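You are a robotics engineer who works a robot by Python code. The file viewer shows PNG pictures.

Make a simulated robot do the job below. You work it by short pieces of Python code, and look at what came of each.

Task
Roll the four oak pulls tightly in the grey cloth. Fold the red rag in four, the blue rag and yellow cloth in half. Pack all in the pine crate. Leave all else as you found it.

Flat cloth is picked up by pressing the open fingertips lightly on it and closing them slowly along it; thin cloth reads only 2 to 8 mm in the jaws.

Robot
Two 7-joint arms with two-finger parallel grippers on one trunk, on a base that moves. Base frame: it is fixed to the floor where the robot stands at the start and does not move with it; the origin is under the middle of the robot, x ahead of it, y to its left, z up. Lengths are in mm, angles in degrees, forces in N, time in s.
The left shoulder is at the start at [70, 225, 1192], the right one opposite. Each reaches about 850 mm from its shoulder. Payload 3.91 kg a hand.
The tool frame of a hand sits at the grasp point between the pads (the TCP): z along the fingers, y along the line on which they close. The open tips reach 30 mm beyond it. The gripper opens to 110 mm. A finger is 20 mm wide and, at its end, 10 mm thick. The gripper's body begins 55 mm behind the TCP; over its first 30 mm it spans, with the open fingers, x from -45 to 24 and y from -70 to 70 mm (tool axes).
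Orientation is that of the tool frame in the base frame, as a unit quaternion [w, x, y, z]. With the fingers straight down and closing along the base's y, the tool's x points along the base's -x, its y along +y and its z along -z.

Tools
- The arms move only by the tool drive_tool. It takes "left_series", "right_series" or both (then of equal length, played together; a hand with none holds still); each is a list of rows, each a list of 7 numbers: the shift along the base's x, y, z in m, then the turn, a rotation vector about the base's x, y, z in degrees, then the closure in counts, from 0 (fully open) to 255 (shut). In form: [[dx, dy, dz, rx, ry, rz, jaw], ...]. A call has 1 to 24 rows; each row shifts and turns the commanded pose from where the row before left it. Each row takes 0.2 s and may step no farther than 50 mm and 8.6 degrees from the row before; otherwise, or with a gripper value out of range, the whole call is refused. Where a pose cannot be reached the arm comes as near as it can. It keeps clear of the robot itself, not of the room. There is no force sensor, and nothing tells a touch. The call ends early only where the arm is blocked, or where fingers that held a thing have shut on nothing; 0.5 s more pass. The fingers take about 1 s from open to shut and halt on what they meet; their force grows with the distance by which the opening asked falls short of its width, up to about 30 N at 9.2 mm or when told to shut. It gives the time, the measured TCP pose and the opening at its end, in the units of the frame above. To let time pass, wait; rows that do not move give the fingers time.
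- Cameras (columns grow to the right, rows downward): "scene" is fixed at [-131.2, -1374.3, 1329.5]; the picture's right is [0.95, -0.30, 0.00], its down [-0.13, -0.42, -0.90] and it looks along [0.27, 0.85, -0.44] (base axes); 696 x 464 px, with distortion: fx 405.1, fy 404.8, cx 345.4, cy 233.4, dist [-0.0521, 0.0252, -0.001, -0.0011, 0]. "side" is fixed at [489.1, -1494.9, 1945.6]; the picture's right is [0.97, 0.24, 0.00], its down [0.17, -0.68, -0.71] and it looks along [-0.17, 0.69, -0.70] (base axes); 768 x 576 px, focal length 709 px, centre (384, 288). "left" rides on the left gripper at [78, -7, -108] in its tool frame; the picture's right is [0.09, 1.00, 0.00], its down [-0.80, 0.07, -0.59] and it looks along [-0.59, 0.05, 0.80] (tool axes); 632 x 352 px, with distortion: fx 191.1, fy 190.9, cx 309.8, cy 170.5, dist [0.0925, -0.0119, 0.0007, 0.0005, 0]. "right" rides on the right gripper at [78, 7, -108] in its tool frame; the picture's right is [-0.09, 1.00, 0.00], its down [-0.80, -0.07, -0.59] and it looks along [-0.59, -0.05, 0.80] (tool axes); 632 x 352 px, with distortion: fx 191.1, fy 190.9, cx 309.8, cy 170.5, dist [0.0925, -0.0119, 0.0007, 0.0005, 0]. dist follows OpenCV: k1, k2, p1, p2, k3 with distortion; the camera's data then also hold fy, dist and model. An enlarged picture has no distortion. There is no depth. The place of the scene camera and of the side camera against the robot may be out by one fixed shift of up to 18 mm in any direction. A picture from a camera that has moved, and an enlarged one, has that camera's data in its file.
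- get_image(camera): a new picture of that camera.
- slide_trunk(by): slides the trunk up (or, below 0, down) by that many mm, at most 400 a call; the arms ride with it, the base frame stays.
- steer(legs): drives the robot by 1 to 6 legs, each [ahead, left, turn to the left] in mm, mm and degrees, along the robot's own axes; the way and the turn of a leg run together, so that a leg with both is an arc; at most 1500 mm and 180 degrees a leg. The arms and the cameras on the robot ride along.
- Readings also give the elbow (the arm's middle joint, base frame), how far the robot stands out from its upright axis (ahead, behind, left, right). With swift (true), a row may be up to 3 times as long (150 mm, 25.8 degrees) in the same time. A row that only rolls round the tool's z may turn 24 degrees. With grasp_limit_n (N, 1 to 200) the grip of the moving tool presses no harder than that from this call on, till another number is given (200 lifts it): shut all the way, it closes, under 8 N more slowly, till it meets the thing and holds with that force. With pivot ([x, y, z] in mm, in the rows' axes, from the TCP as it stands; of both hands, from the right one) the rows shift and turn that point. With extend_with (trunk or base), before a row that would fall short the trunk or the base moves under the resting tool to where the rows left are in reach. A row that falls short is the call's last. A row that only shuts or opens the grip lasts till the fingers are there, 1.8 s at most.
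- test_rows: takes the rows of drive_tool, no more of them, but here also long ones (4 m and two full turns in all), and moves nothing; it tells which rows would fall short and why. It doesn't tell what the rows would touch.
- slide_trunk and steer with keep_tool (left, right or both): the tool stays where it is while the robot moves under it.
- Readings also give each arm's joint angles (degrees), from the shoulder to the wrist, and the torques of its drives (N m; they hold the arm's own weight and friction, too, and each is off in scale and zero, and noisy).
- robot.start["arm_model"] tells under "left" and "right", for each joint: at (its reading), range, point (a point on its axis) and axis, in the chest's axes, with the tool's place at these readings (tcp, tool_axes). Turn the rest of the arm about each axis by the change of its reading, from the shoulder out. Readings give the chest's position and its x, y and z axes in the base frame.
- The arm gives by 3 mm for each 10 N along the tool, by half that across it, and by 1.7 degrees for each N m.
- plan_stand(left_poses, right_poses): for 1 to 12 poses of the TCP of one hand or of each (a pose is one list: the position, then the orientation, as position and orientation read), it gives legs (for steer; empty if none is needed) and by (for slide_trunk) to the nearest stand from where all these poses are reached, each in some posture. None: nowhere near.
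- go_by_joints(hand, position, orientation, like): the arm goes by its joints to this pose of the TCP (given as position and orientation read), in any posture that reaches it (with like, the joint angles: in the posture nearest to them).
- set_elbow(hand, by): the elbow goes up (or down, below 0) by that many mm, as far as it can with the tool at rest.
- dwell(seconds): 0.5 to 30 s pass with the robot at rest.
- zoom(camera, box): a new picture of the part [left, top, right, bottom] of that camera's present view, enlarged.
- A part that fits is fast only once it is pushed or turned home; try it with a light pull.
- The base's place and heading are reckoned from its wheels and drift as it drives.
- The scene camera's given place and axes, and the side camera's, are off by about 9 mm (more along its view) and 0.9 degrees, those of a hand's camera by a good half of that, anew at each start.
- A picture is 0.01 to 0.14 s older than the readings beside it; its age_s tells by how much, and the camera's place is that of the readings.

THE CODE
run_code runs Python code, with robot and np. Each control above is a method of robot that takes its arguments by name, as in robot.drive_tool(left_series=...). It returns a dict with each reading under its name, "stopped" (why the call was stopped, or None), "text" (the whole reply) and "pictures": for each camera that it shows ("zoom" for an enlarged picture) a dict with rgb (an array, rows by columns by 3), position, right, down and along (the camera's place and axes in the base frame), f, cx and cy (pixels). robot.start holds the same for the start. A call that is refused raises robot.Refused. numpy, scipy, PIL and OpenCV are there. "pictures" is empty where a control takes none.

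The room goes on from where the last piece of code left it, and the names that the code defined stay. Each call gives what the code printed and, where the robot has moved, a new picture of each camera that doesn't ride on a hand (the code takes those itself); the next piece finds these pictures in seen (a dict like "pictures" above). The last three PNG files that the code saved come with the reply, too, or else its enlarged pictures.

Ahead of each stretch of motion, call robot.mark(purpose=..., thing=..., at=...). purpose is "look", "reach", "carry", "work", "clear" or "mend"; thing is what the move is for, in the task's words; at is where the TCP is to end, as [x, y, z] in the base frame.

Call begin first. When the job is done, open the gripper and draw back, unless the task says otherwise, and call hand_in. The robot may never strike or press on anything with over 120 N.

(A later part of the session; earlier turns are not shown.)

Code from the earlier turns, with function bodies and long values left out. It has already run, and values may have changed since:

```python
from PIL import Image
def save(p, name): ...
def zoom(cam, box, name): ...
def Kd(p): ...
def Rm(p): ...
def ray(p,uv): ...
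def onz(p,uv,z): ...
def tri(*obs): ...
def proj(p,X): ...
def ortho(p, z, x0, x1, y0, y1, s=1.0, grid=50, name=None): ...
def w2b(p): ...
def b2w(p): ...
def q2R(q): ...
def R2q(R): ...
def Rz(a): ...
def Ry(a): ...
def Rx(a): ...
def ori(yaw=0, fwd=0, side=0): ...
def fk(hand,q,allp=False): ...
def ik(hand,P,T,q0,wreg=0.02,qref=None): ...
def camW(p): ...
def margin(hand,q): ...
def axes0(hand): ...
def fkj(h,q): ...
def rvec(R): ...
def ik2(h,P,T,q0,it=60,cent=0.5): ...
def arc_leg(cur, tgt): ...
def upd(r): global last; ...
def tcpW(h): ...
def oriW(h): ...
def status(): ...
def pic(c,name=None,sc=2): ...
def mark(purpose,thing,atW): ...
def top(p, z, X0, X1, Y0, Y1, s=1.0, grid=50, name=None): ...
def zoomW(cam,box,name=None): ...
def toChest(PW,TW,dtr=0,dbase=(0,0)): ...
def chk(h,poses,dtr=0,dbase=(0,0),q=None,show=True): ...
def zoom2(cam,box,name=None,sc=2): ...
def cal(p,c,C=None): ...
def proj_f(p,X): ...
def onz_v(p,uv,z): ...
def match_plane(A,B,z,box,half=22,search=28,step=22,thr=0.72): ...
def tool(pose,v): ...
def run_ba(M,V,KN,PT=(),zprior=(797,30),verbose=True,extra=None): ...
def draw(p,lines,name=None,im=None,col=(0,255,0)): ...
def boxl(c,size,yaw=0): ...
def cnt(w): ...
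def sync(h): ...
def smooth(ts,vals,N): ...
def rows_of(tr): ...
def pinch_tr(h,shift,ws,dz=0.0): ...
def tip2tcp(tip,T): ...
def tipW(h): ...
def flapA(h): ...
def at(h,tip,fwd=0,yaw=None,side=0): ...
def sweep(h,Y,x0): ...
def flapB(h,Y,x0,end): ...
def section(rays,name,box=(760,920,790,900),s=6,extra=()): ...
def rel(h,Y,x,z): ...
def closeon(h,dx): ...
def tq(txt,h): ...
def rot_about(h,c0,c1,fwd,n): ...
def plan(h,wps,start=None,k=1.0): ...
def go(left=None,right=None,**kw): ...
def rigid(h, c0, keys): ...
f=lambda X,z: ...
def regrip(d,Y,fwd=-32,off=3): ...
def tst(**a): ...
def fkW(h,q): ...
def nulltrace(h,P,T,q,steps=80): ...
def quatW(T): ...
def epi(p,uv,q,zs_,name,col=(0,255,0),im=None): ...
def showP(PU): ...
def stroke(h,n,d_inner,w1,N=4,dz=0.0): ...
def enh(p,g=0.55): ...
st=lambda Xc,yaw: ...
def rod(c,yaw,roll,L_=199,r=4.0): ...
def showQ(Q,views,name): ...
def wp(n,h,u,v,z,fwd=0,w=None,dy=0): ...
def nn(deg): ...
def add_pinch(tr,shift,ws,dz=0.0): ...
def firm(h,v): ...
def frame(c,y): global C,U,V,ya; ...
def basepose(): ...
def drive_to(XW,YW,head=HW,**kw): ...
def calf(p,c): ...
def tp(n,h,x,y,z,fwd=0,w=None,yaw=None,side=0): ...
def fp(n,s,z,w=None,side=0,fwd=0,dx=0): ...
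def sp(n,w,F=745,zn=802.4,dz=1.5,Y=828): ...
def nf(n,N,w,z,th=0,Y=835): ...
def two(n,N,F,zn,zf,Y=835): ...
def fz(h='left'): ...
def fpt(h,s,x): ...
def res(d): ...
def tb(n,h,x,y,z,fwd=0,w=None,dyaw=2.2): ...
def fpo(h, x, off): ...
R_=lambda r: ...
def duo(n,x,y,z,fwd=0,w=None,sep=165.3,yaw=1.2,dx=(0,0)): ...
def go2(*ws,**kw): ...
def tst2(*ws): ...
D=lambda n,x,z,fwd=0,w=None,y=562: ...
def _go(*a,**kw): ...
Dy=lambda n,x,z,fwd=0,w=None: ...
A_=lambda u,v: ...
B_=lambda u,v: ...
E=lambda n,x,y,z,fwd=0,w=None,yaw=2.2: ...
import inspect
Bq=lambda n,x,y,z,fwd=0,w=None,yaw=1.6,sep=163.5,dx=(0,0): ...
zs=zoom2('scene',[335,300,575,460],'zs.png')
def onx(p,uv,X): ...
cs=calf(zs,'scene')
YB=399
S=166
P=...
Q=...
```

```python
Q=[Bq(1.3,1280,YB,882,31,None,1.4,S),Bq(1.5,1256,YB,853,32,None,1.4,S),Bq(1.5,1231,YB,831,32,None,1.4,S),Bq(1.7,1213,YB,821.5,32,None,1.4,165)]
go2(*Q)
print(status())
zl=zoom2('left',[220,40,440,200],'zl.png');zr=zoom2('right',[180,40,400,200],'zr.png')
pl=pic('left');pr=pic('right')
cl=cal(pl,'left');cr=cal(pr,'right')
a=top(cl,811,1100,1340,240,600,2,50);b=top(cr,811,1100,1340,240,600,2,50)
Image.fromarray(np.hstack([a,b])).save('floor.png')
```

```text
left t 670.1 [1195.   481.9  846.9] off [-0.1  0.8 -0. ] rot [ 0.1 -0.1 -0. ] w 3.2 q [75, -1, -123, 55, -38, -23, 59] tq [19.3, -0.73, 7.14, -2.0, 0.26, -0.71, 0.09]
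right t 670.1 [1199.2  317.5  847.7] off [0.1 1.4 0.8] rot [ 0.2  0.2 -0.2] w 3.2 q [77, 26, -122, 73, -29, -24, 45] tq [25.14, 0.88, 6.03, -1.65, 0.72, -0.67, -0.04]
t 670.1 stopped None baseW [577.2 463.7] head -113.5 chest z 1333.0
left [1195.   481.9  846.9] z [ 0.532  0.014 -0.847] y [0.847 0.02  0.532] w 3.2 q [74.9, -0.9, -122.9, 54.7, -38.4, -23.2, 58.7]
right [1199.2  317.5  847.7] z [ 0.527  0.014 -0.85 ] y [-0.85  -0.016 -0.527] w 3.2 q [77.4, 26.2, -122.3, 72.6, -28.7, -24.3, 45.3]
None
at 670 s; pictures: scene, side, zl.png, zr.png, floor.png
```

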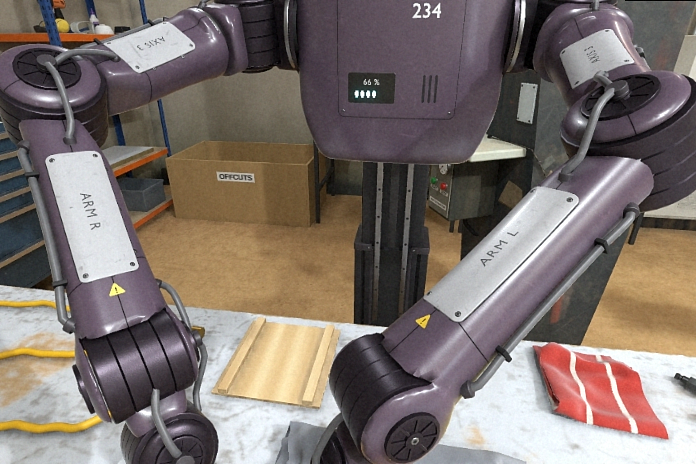

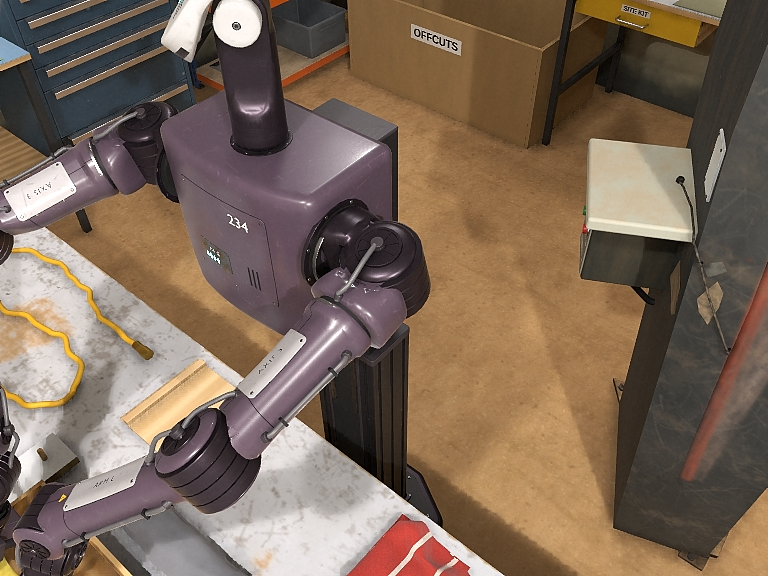

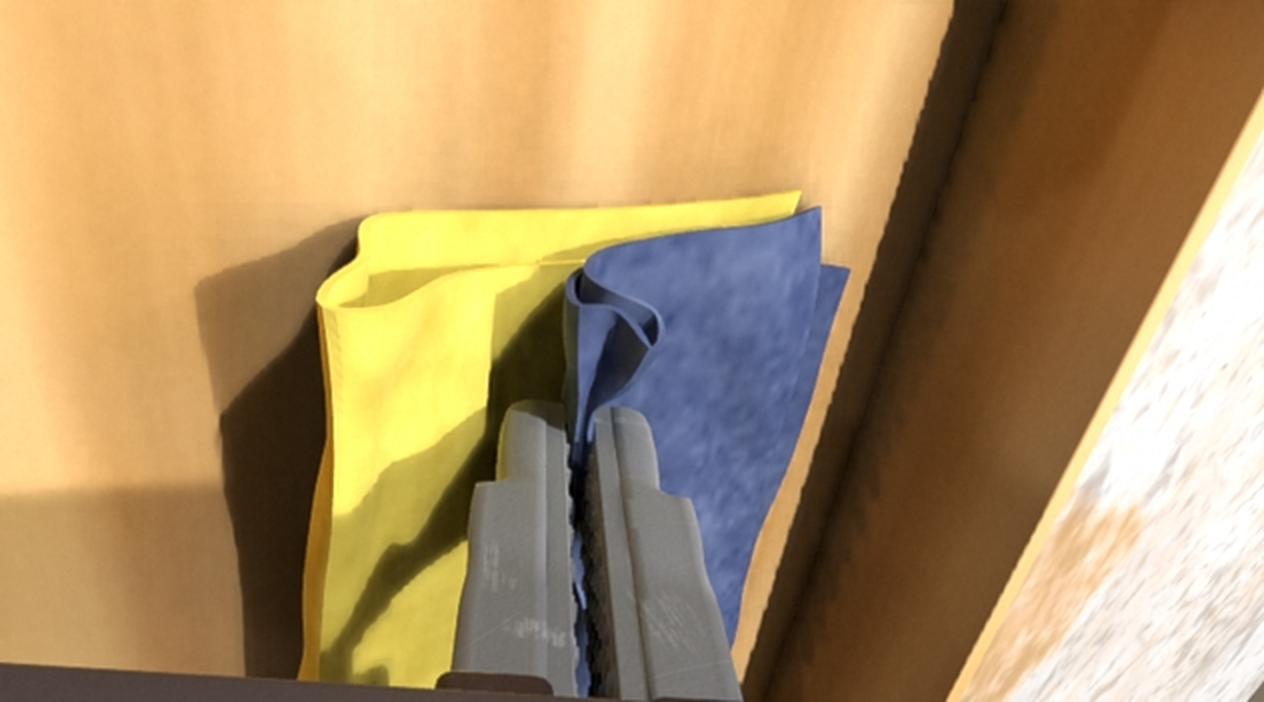

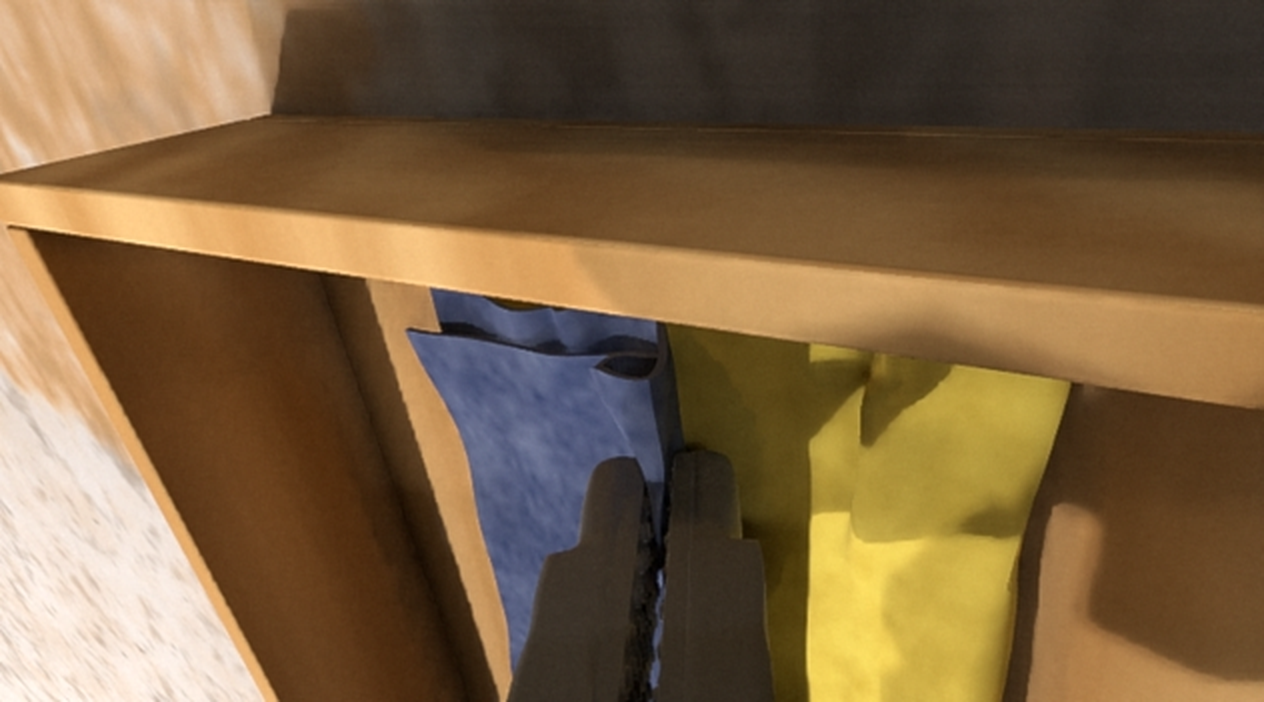

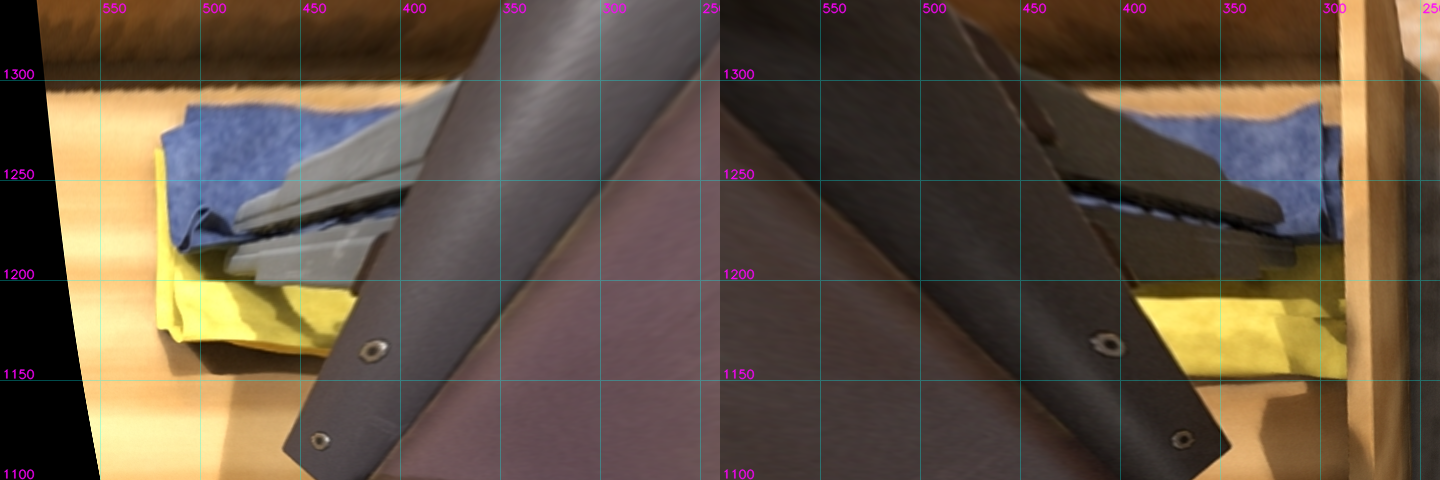

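```python
def mix(a,b): return {'left':a['left'],'right':b['right']}
R=[Bq(2,1216,YB,823.3,32,15,1.4,165),Bq(1.5,1213,YB,823.3,32,15,1.4,165),Bq(2,1193,YB,823,32,15,1.4,165),
   mix(Bq(2.5,1168,YB,822.5,32,15,1.4,165),Bq(2.5,1170,YB,832,32,15,1.4,165)),
   Bq(1.8,1163,YB+3,862,29,20,1.4,166),Bq(2.6,1140,YB+22,935,17,32,1.4,180)]
print(tst2(*R))
mark('clear','blue rag',R[-1]['left'][1])
go2(*R)
print(status())
zl=zoom2('left',[260,60,460,200],'zl.png');zr=zoom2('right',[160,30,380,220],'zr.png')
pl=pic('left');pr=pic('right')
cl=cal(pl,'left');cr=cal(pr,'right')
a=top(cl,811,1100,1340,240,600,2,50);b=top(cr,811,1100,1340,240,600,2,50)
Image.fromarray(np.hstack([a,b])).save('floor.png')
```

```text
every row is in reach
left t 673.3 [1128.3  511.5  964.7] off [-0.7  0.7  1. ] rot [-0.2 -0.2 -0.1] w 31.6 q [90, 14, -111, 82, -63, -14, 68] tq [18.13, -0.13, 9.15, -1.08, 0.25, -0.41, 0.03]
right t 673.3 [1133.2  331.4  964.1] off [-0.2  0.6  0.4] rot [-0.1  0.3 -0.2] w 32.0 q [91, 33, -112, 92, -60, -14, 58] tq [23.57, -0.05, 7.36, -0.51, 0.52, -0.27, -0.08]
t 673.3 stopped None baseW [577.2 463.7] head -113.5 chest z 1330.3
left [1128.3  511.5  964.7] z [ 0.296  0.004 -0.955] y [0.955 0.023 0.296] w 31.6 q [89.8, 13.9, -110.7, 82.3, -62.6, -13.6, 67.7]
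right [1133.2  331.4  964.1] z [ 0.288  0.005 -0.958] y [-0.958 -0.021 -0.288] w 32.0 q [91.1, 33.2, -112.2, 92.1, -59.6, -14.5, 58.2]
None
at 673 s; pictures: scene, side, zl.png, zr.png, floor.png
```

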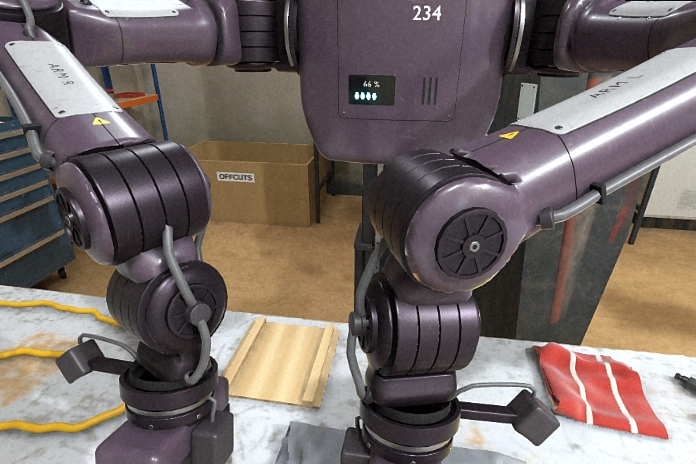

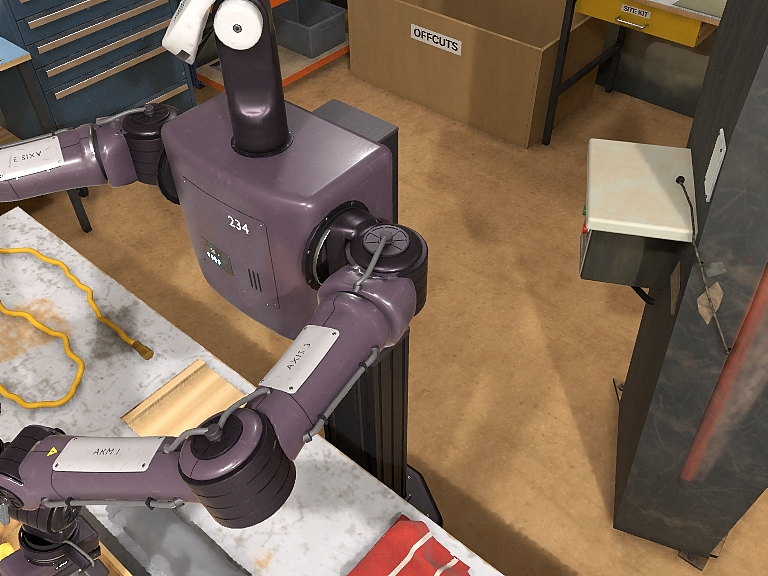

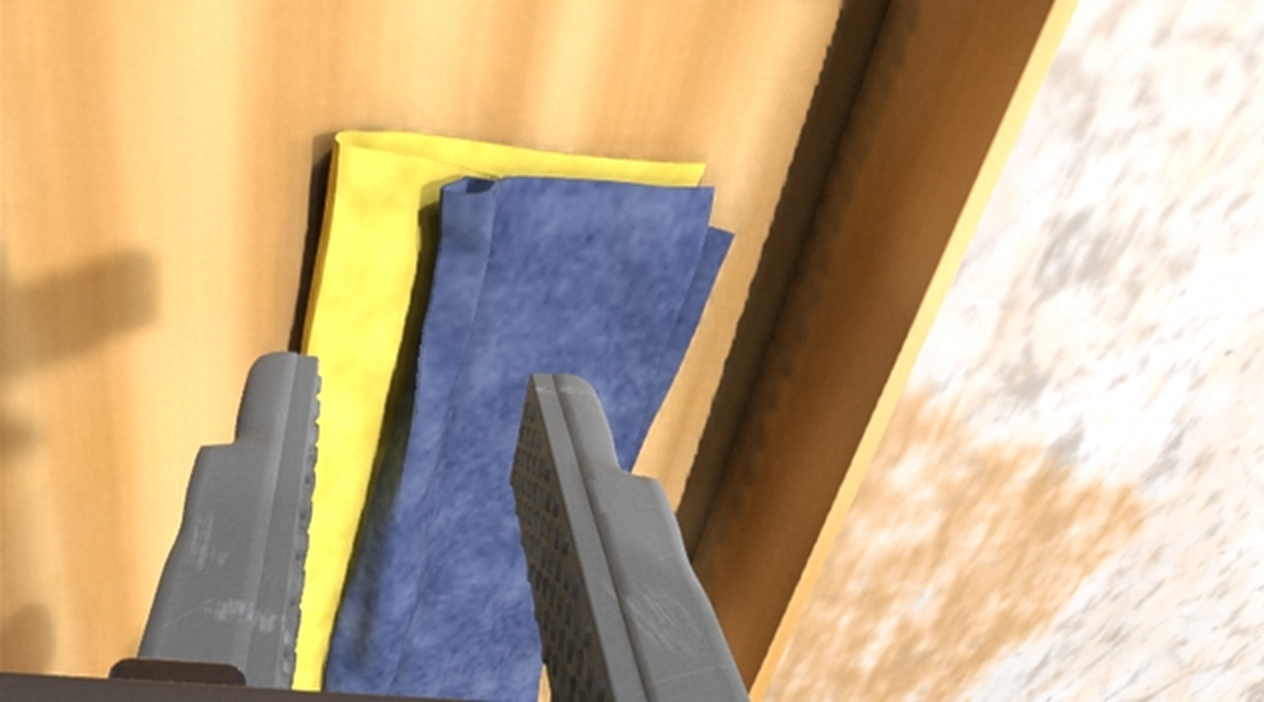

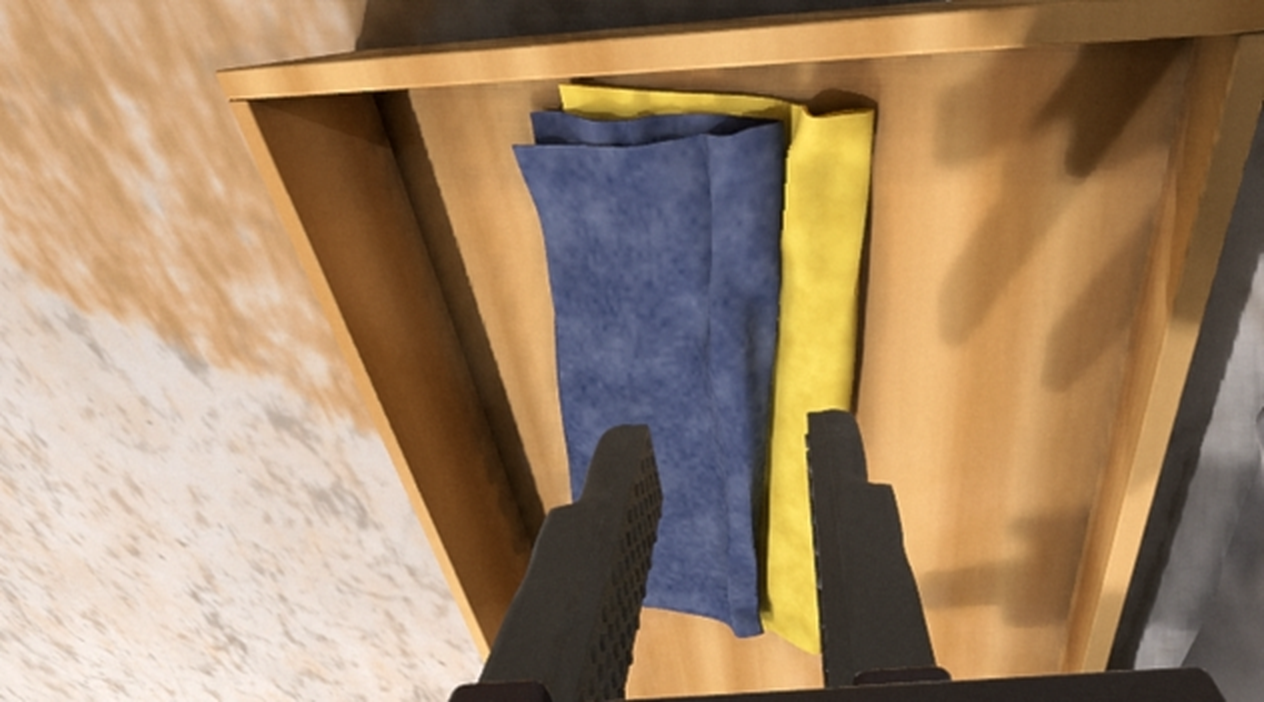

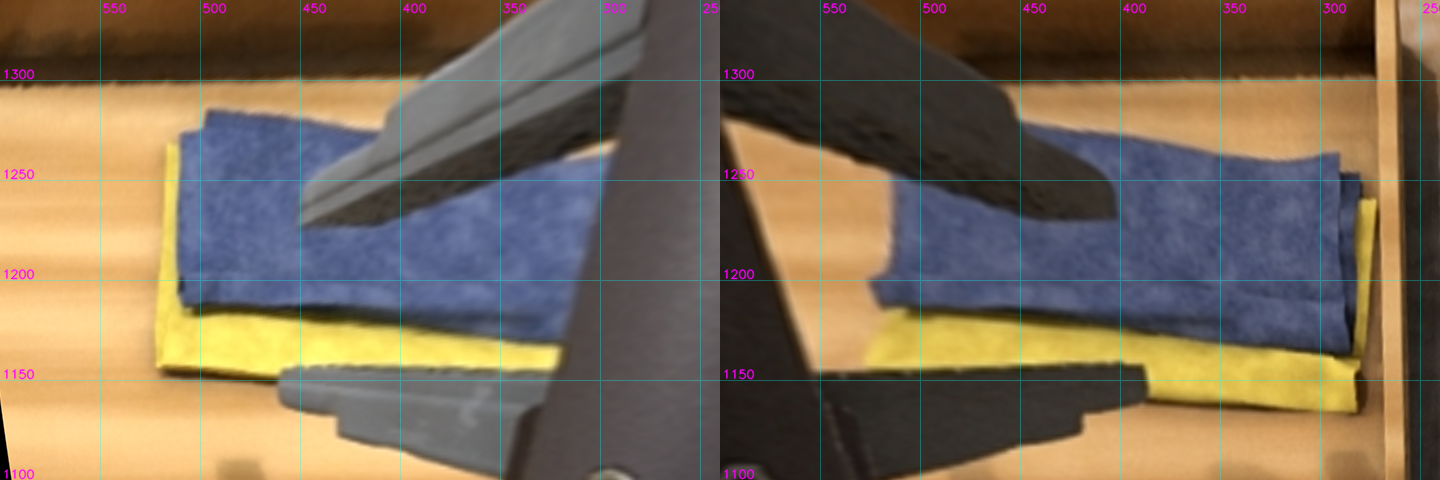

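```python
print(status())
zs=zoom2('scene',[515,325,690,450],'zs.png')
zd=zoom2('side',[330,495,490,576],'zd.png')
cs=calf(zs,'scene');cd=calf(zd,'side')
a=top(cs,806,640,880,700,940,3,20);b=top(cd,806,640,880,700,940,3,20)
Image.fromarray(np.hstack([a,b])).save('floor.png')
```

```text
t 673.3 stopped None baseW [577.2 463.7] head -113.5 chest z 1330.3
left [1128.3  511.5  964.7] z [ 0.296  0.004 -0.955] y [0.955 0.023 0.296] w 31.6 q [89.8, 13.9, -110.7, 82.3, -62.6, -13.6, 67.7]
right [1133.2  331.4  964.1] z [ 0.288  0.005 -0.958] y [-0.958 -0.021 -0.288] w 32.0 q [91.1, 33.2, -112.2, 92.1, -59.6, -14.5, 58.2]
None
at 673 s; pictures: zs.png, zd.png, floor.png
```

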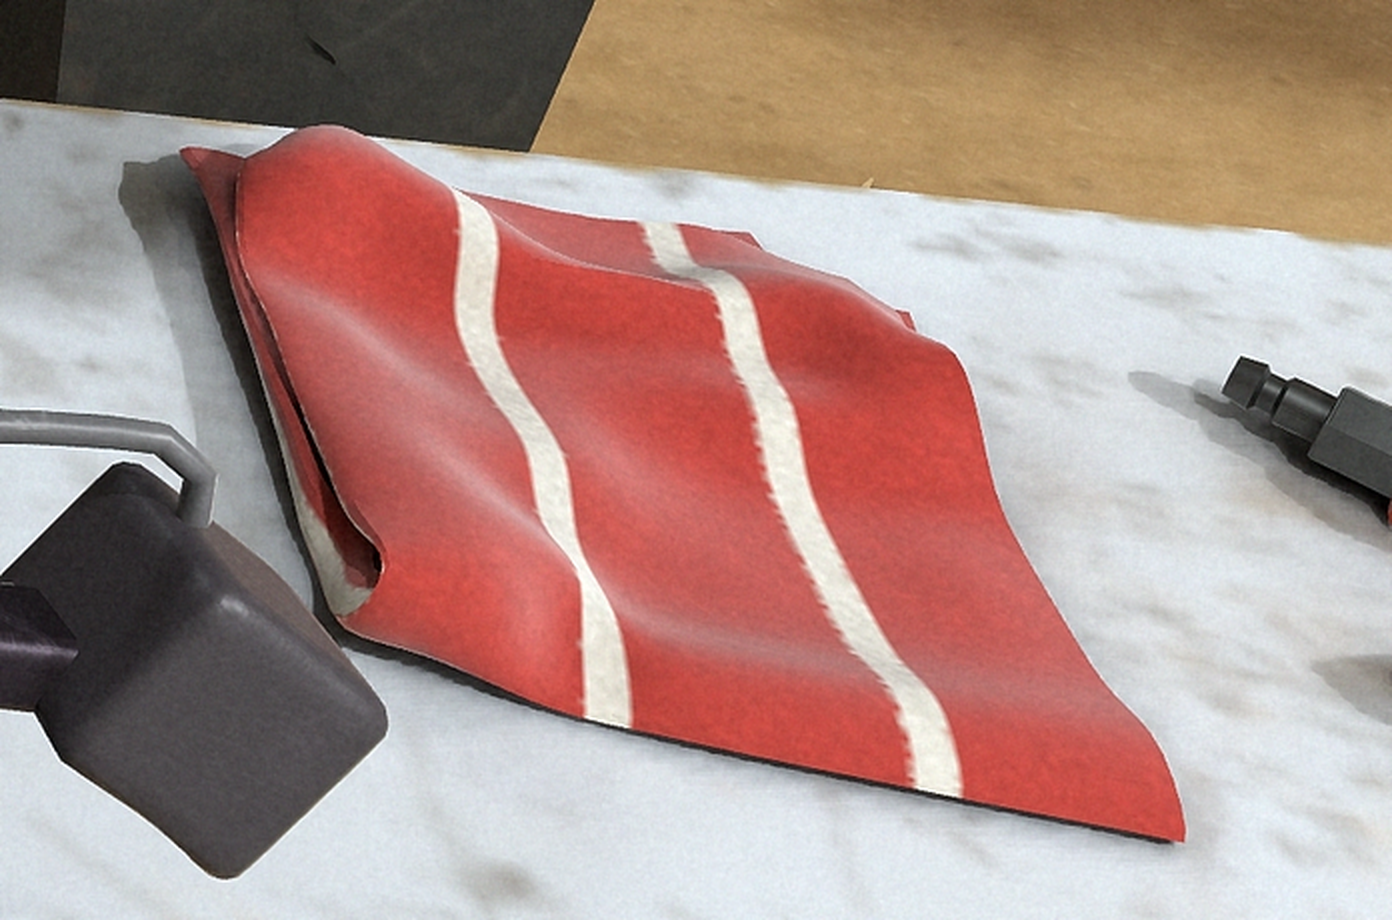

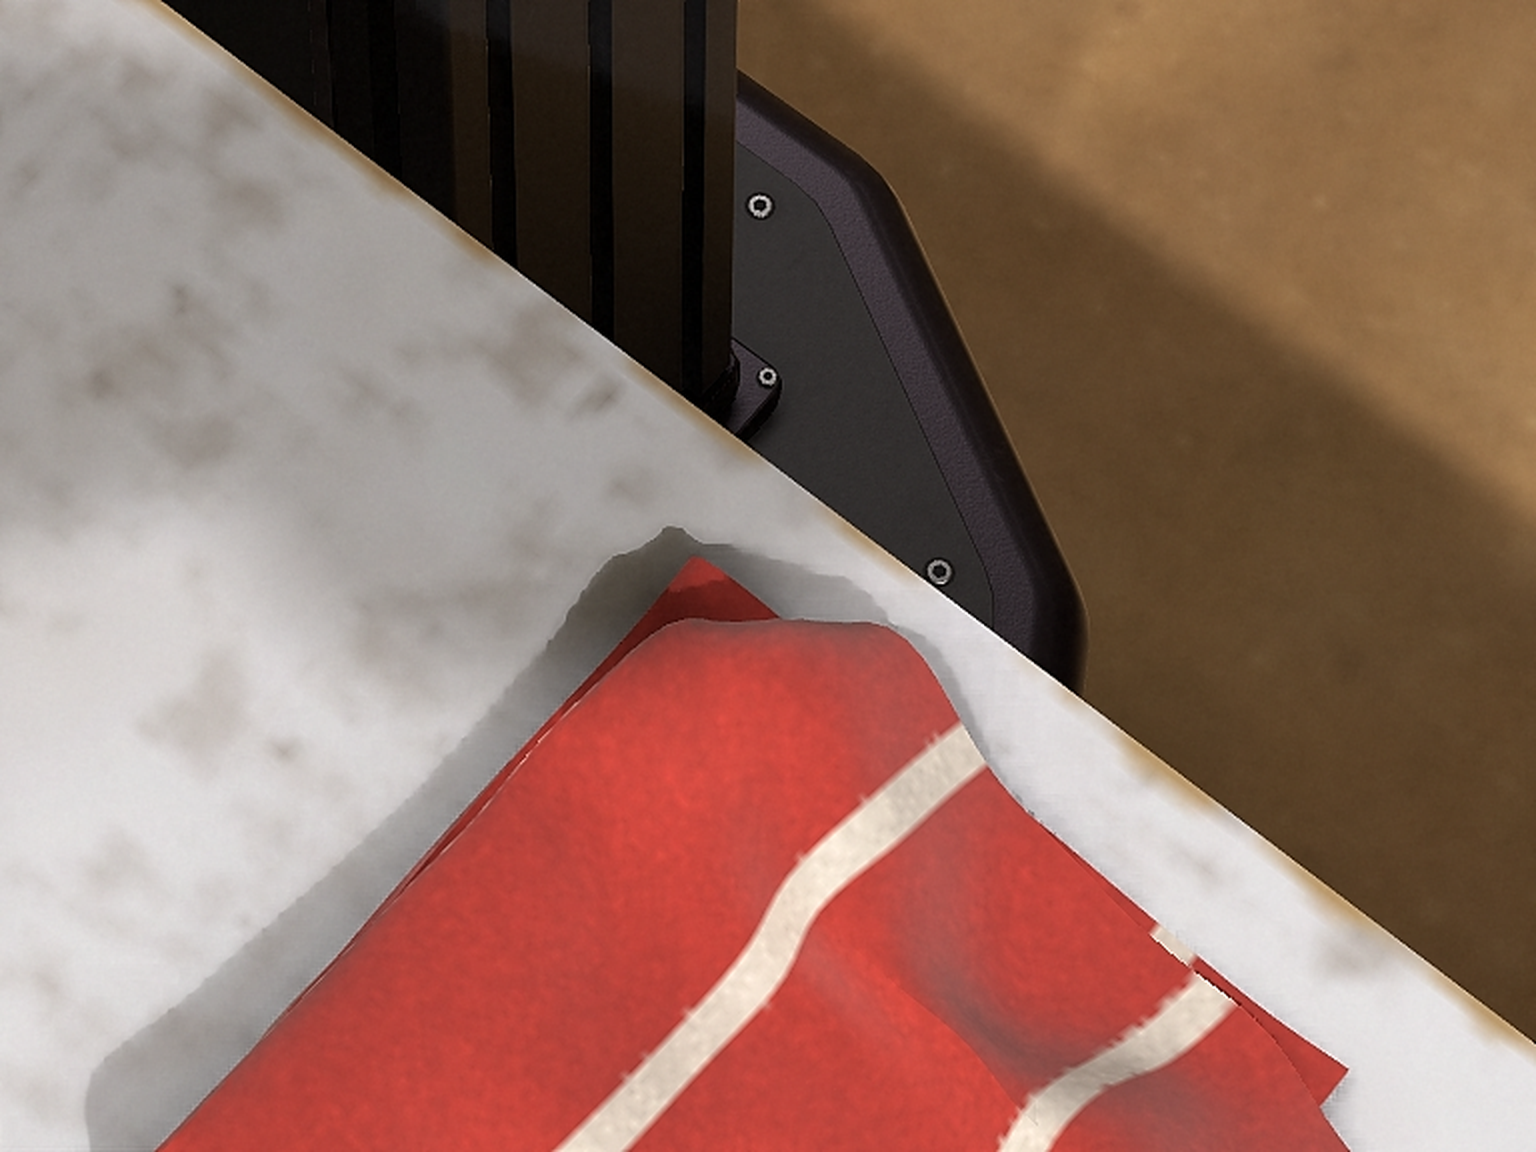

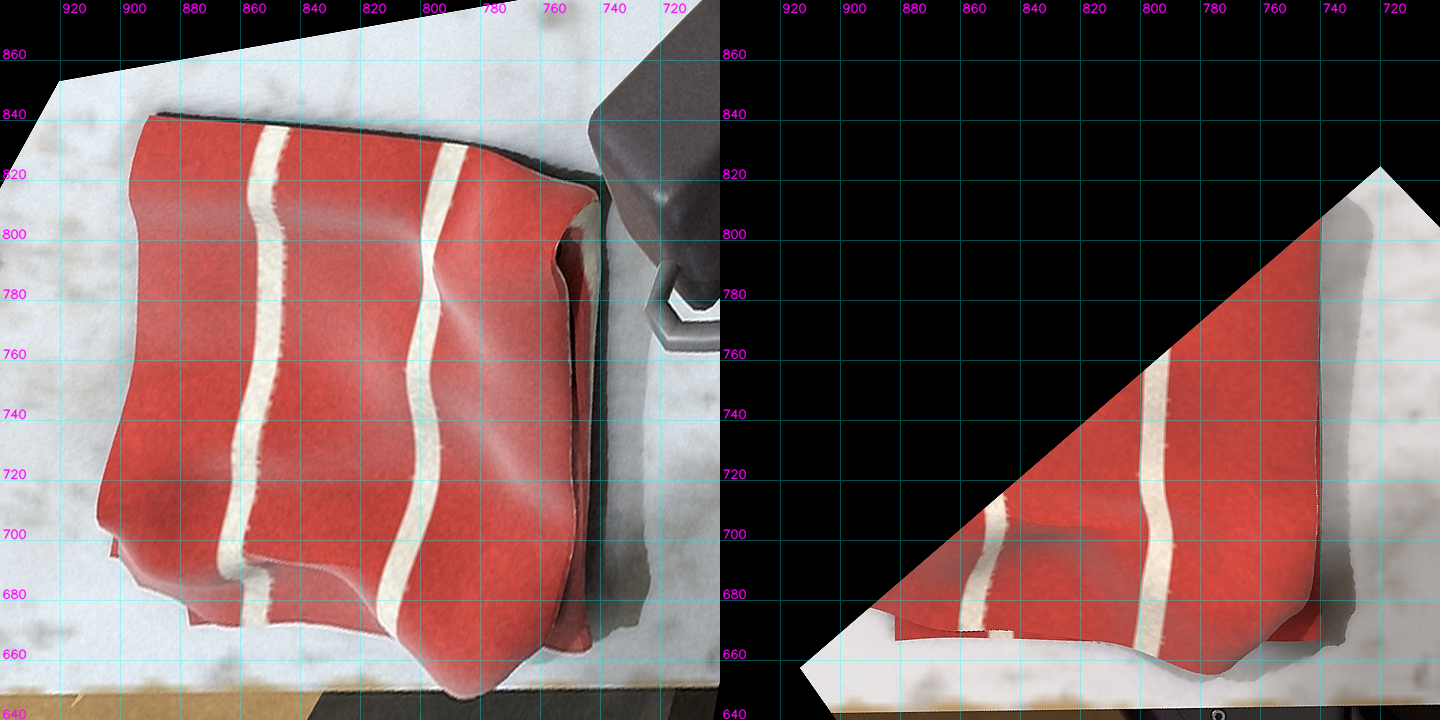

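```python
m=robot.start['arm_model']['left']
js=m['joints'] if 'joints' in m else m
print([ (j['range']) for j in js] if isinstance(js,list) else m)
def L(x,y,z,fwd=0,yaw=-90,side=0): return at('left',np.array([x,y,z],float),fwd,yaw,side)
q=chk('left',[L(960,700,935,8),L(815,812,880,0,-84),L(812,812,803,0,-84)])
for sg in (1,-1):
    print('dir',sg)
    chk('left',[L(960,700,935,8),L(812,812,803,0,-84)],show=False)
    chk('left',[L(812,812,803,0,-84),L(835,812,900,2,-84),L(900,805,970,6,-84+sg*30),L(1000,770,1005,12,-84+sg*80),L(1130,690,1012,20,-84+sg*130),L(1250,605,1005,28,-88+sg*175),L(1295,585,955,31,-89+sg*180),L(1230,585,865,32,-89+sg*180),L(1180,585,825,32,-89+sg*180)])
```

```text
{'at': [143.41, -11.18, -130.06, 63.81, -73.51, 68.08, 155.09], 'range': [[-66.0, 170.0], [-23.0, 147.0], [-147.0, 147.0], [2.0, 144.0], [-84.0, 84.0], [-115.0, 115.0], [-172.0, 172.0]], 'point': [[66.5, 157.9, 0.0], [66.5, 227.9, -0.2], [118.9, 210.6, 70.9], [249.8, 155.3, 226.8], [439.6, -58.0, 217.0], [502.9, -28.8, 189.3], [503.3, -29.0, 134.3]], 'axis': [[0.0, -1.0, 0.0024], [-0.8047, 0.0014, 0.5937], [-0.5824, 0.1919, -0.7899], [0.69, 0.6305, -0.3556], [-0.333, -0.1597, -0.9293], [-0.4204, 0.9073, -0.0053], [-0.0062, 0.003, 1.0]], 'slides': [False, False, False, False, False, False, False], 'tcp': [504.1, -29.4, -0.7], 'tool_axes': [[-1.0, 0.0009, -0.0062], [0.0009, 1.0, -0.003], [0.0062, -0.003, -1.0]]}
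left [956. 700. 965.] err 0 worst 0 margin 15 [  84.   60. -106.  122.  -69.  -20.   58.] elbow [232. 478. -22.]
left [815. 812. 910.] err 0 worst 0 margin 15 [ 51.  91. -91. 129. -57. -24.  35.] elbow [ 78. 528. -10.]
left [812. 812. 833.] err 0 worst 0 margin 26 [ 29.  82. -80. 118. -45. -28.  27.] elbow [ 99. 522. -52.]
dir 1
left [812. 812. 833.] err 0 worst 0 margin 26 [ 45.  82. -98. 118. -43. -27.  29.] elbow [108. 522. -46.]
left [834. 812. 930.] err 0 worst 0 margin 13 [ 38.  92. -73. 131. -59. -22.  37.] elbow [ 77. 528.  -5.]
left [ 897.  805. 1000.] err 0 worst 0 margin 9 [ 45.  88. -60. 131. -75. -15.  75.] elbow [ 94. 527. -14.]
left [ 994.  770. 1034.] err 0 worst 0 margin 5 [ 78.  72. -83. 121. -79. -15. 131.] elbow [175. 508. -22.]
left [1120.  690. 1040.] err 32 worst 32 margin 0 [ 68.  47. -67.  98. -83. -28. 172.] elbow [273. 433. -75.]
left [1236.  605. 1031.] err 0 worst 103 margin 24 [ 34.   1. -12.  79. -28. -84. 126.] elbow [ 250.  229. -239.]
left [1280.  585.  981.] err 0 worst 0 margin 21 [ 37.  -2. -18.  64.  -1. -70. 108.] elbow [ 261.  208. -228.]
left [1214.  585.  890.] err 0 worst 0 margin 23 [ 21.  -0. -21.  72.   7. -62. 105.] elbow [ 194.  220. -272.]
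left [1164.  585.  850.] err 0 worst 0 margin 25 [ 12.   2. -24.  78.  10. -58. 104.] elbow [ 149.  229. -289.]
dir -1
left [812. 812. 833.] err 0 worst 0 margin 26 [ 45.  82. -98. 118. -43. -27.  29.] elbow [108. 522. -46.]
left [834. 812. 930.] err 0 worst 0 margin 13 [ 38.  92. -73. 131. -59. -22.  37.] elbow [ 77. 528.  -5.]
left [ 897.  805. 1000.] err 0 worst 0 margin 9 [ 45.  88. -60. 131. -75. -15.  15.] elbow [ 94. 527. -14.]
left [ 994.  770. 1034.] err 0 worst 0 margin 6 [ 81.  72. -87. 121. -78. -14. -29.] elbow [175. 508. -17.]
left [1120.  690. 1040.] err 0 worst 0 margin 17 [  94.   48. -102.  101.  -67.  -15.  -74.] elbow [283. 437.  11.]
left [1236.  605. 1031.] err 0 worst 0 margin 26 [  92.   24. -105.   74.  -58.  -15. -127.] elbow [348. 333.   4.]
left [1280.  585.  981.] err 0 worst 0 margin 35 [  86.   14. -110.   57.  -48.  -13. -137.] elbow [361. 283. -26.]
left [1214.  585.  890.] err 0 worst 0 margin 35 [  77.   20. -112.   68.  -39.  -25. -136.] elbow [346. 312. -72.]
left [1164.  585.  850.] err 0 worst 0 margin 34 [  72.   23. -113.   75.  -34.  -33. -136.] elbow [334. 330. -94.]
at 673 s; pictures: none, as the robot has not moved
```

```python
def LW(n,x,y,z,fwd=0,yaw=-90,w=None,side=0): return tp(n,'left',x,y,z,fwd,w,yaw,side)
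P=[LW(4.2,985,665,932,8,-91,42),LW(4.6,838,800,885,1,-94,54),LW(1.8,814,814,858,0,-95,56)]
print(tst(left=P))
mark('reach','red rag',L(808,814,803,0,-95)[0])
go(left=P)
pl=pic('left','s_left.png');cl=cal(pl,'left')
zl=zoom2('left',[170,20,420,200],'zl.png')
a=top(cl,808,640,900,720,940,3,20,'floor.png')
```

```text
every row is in reach
left t 677.3 [813.7 814.2 888. ] off [-0.3  0.2  0. ] rot [-0.1 -0.1 -0.1] w 56.8 q [85, 89, -130, 126, -50, -25, 21] tq [5.67, 1.66, 6.31, 3.29, 0.07, -0.18, 0.1]
at 677 s; pictures: scene, side, s_left.png, zl.png, floor.png
```

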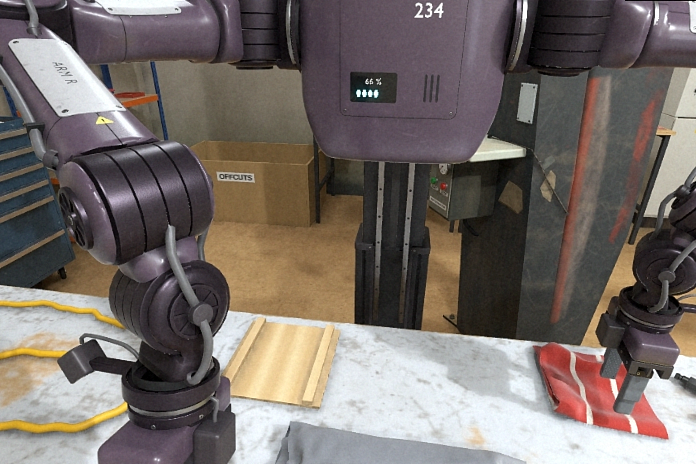

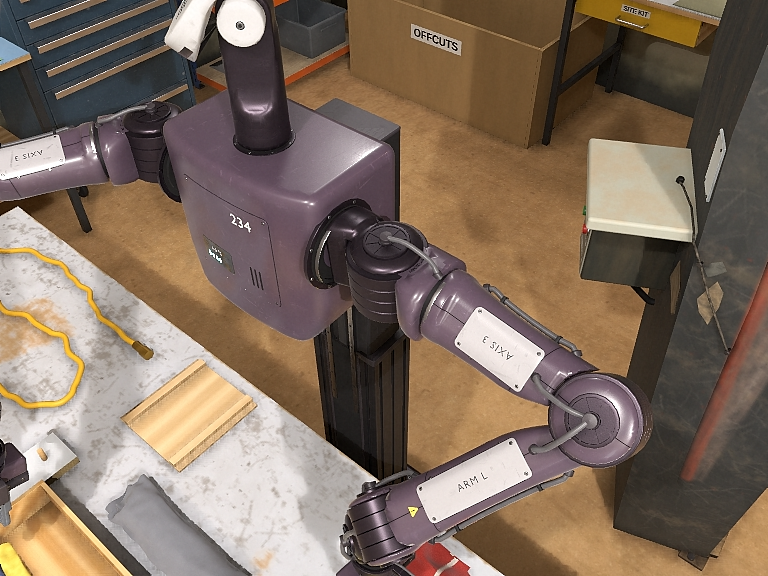

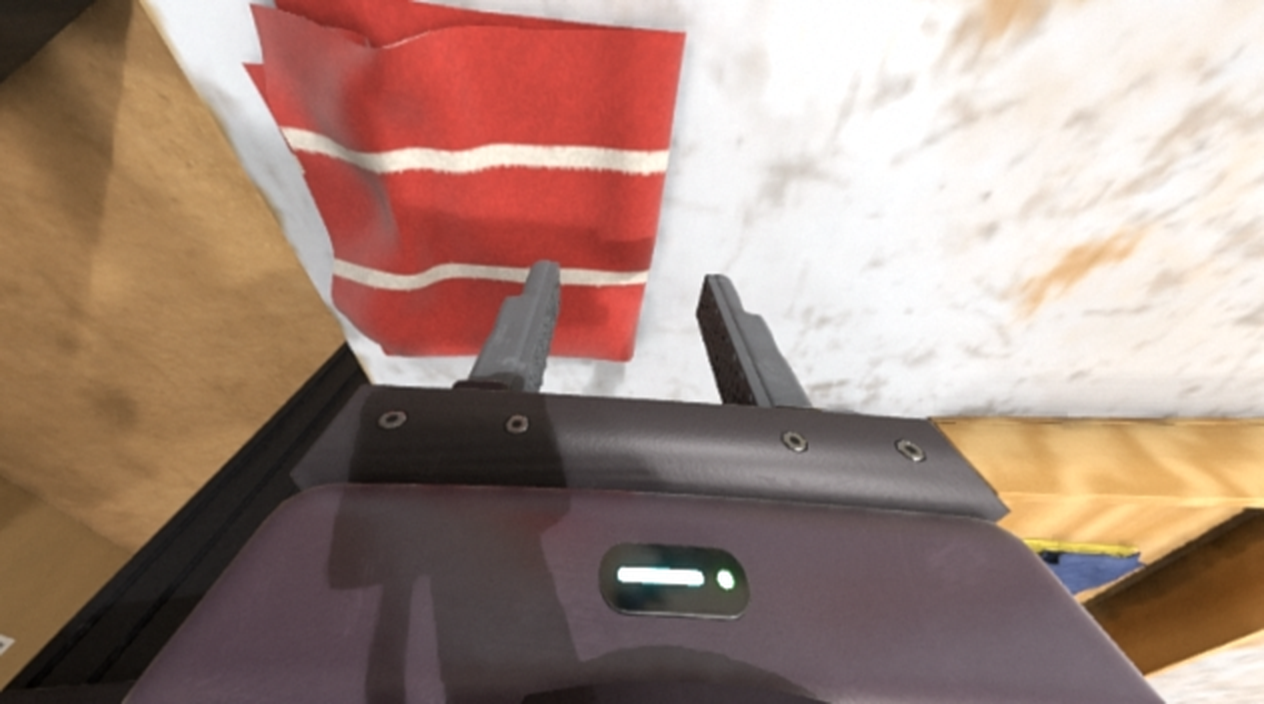

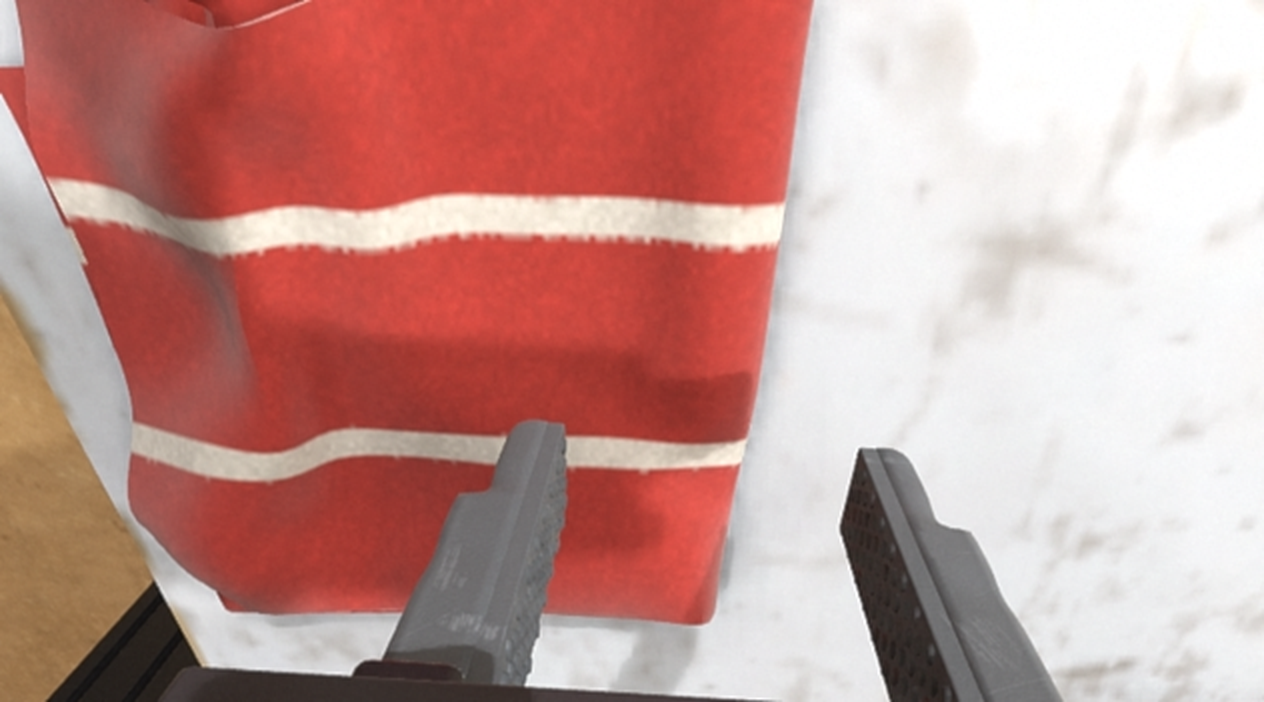

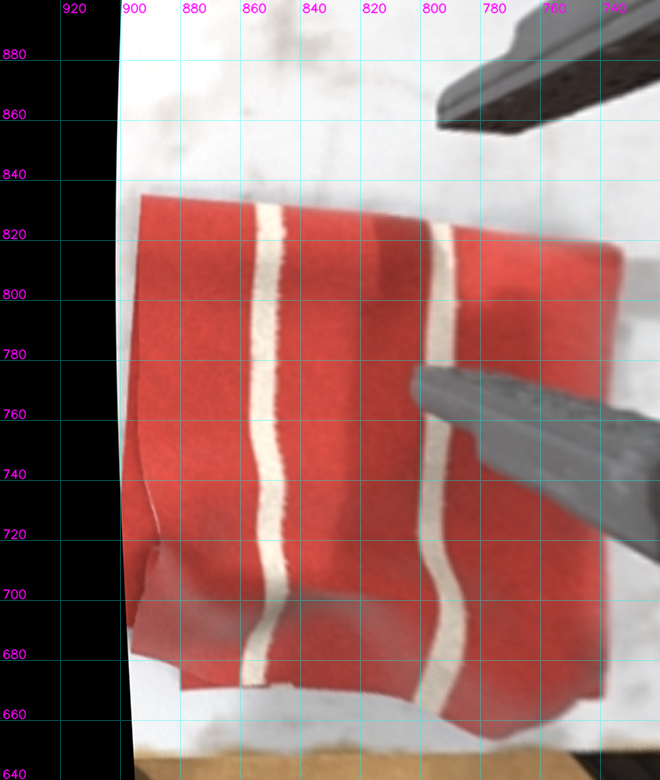

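```python
RX,RY=809,815
go(left=[LW(2.2,RX+1,RY,822,-2,-96,48),LW(2.2,RX,RY,801.5,-2,-96,48)])
pl=pic('left','s_left.png');cl=cal(pl,'left')
zl=zoom2('left',[200,0,420,200],'zl.png')
zs=zoom2('scene',[515,325,690,450],'zs.png')
```

```text
left t 678.9 [809.7 815.4 832.7] off [-0.3  0.4  1.2] rot [-0.1  0.1  0. ] w 47.2 q [70, 80, -124, 117, -42, -24, 20] tq [7.15, 3.36, 5.37, 2.42, -0.06, -0.12, 0.11]
at 679 s; pictures: scene, side, s_left.png, zl.png, zs.png
```

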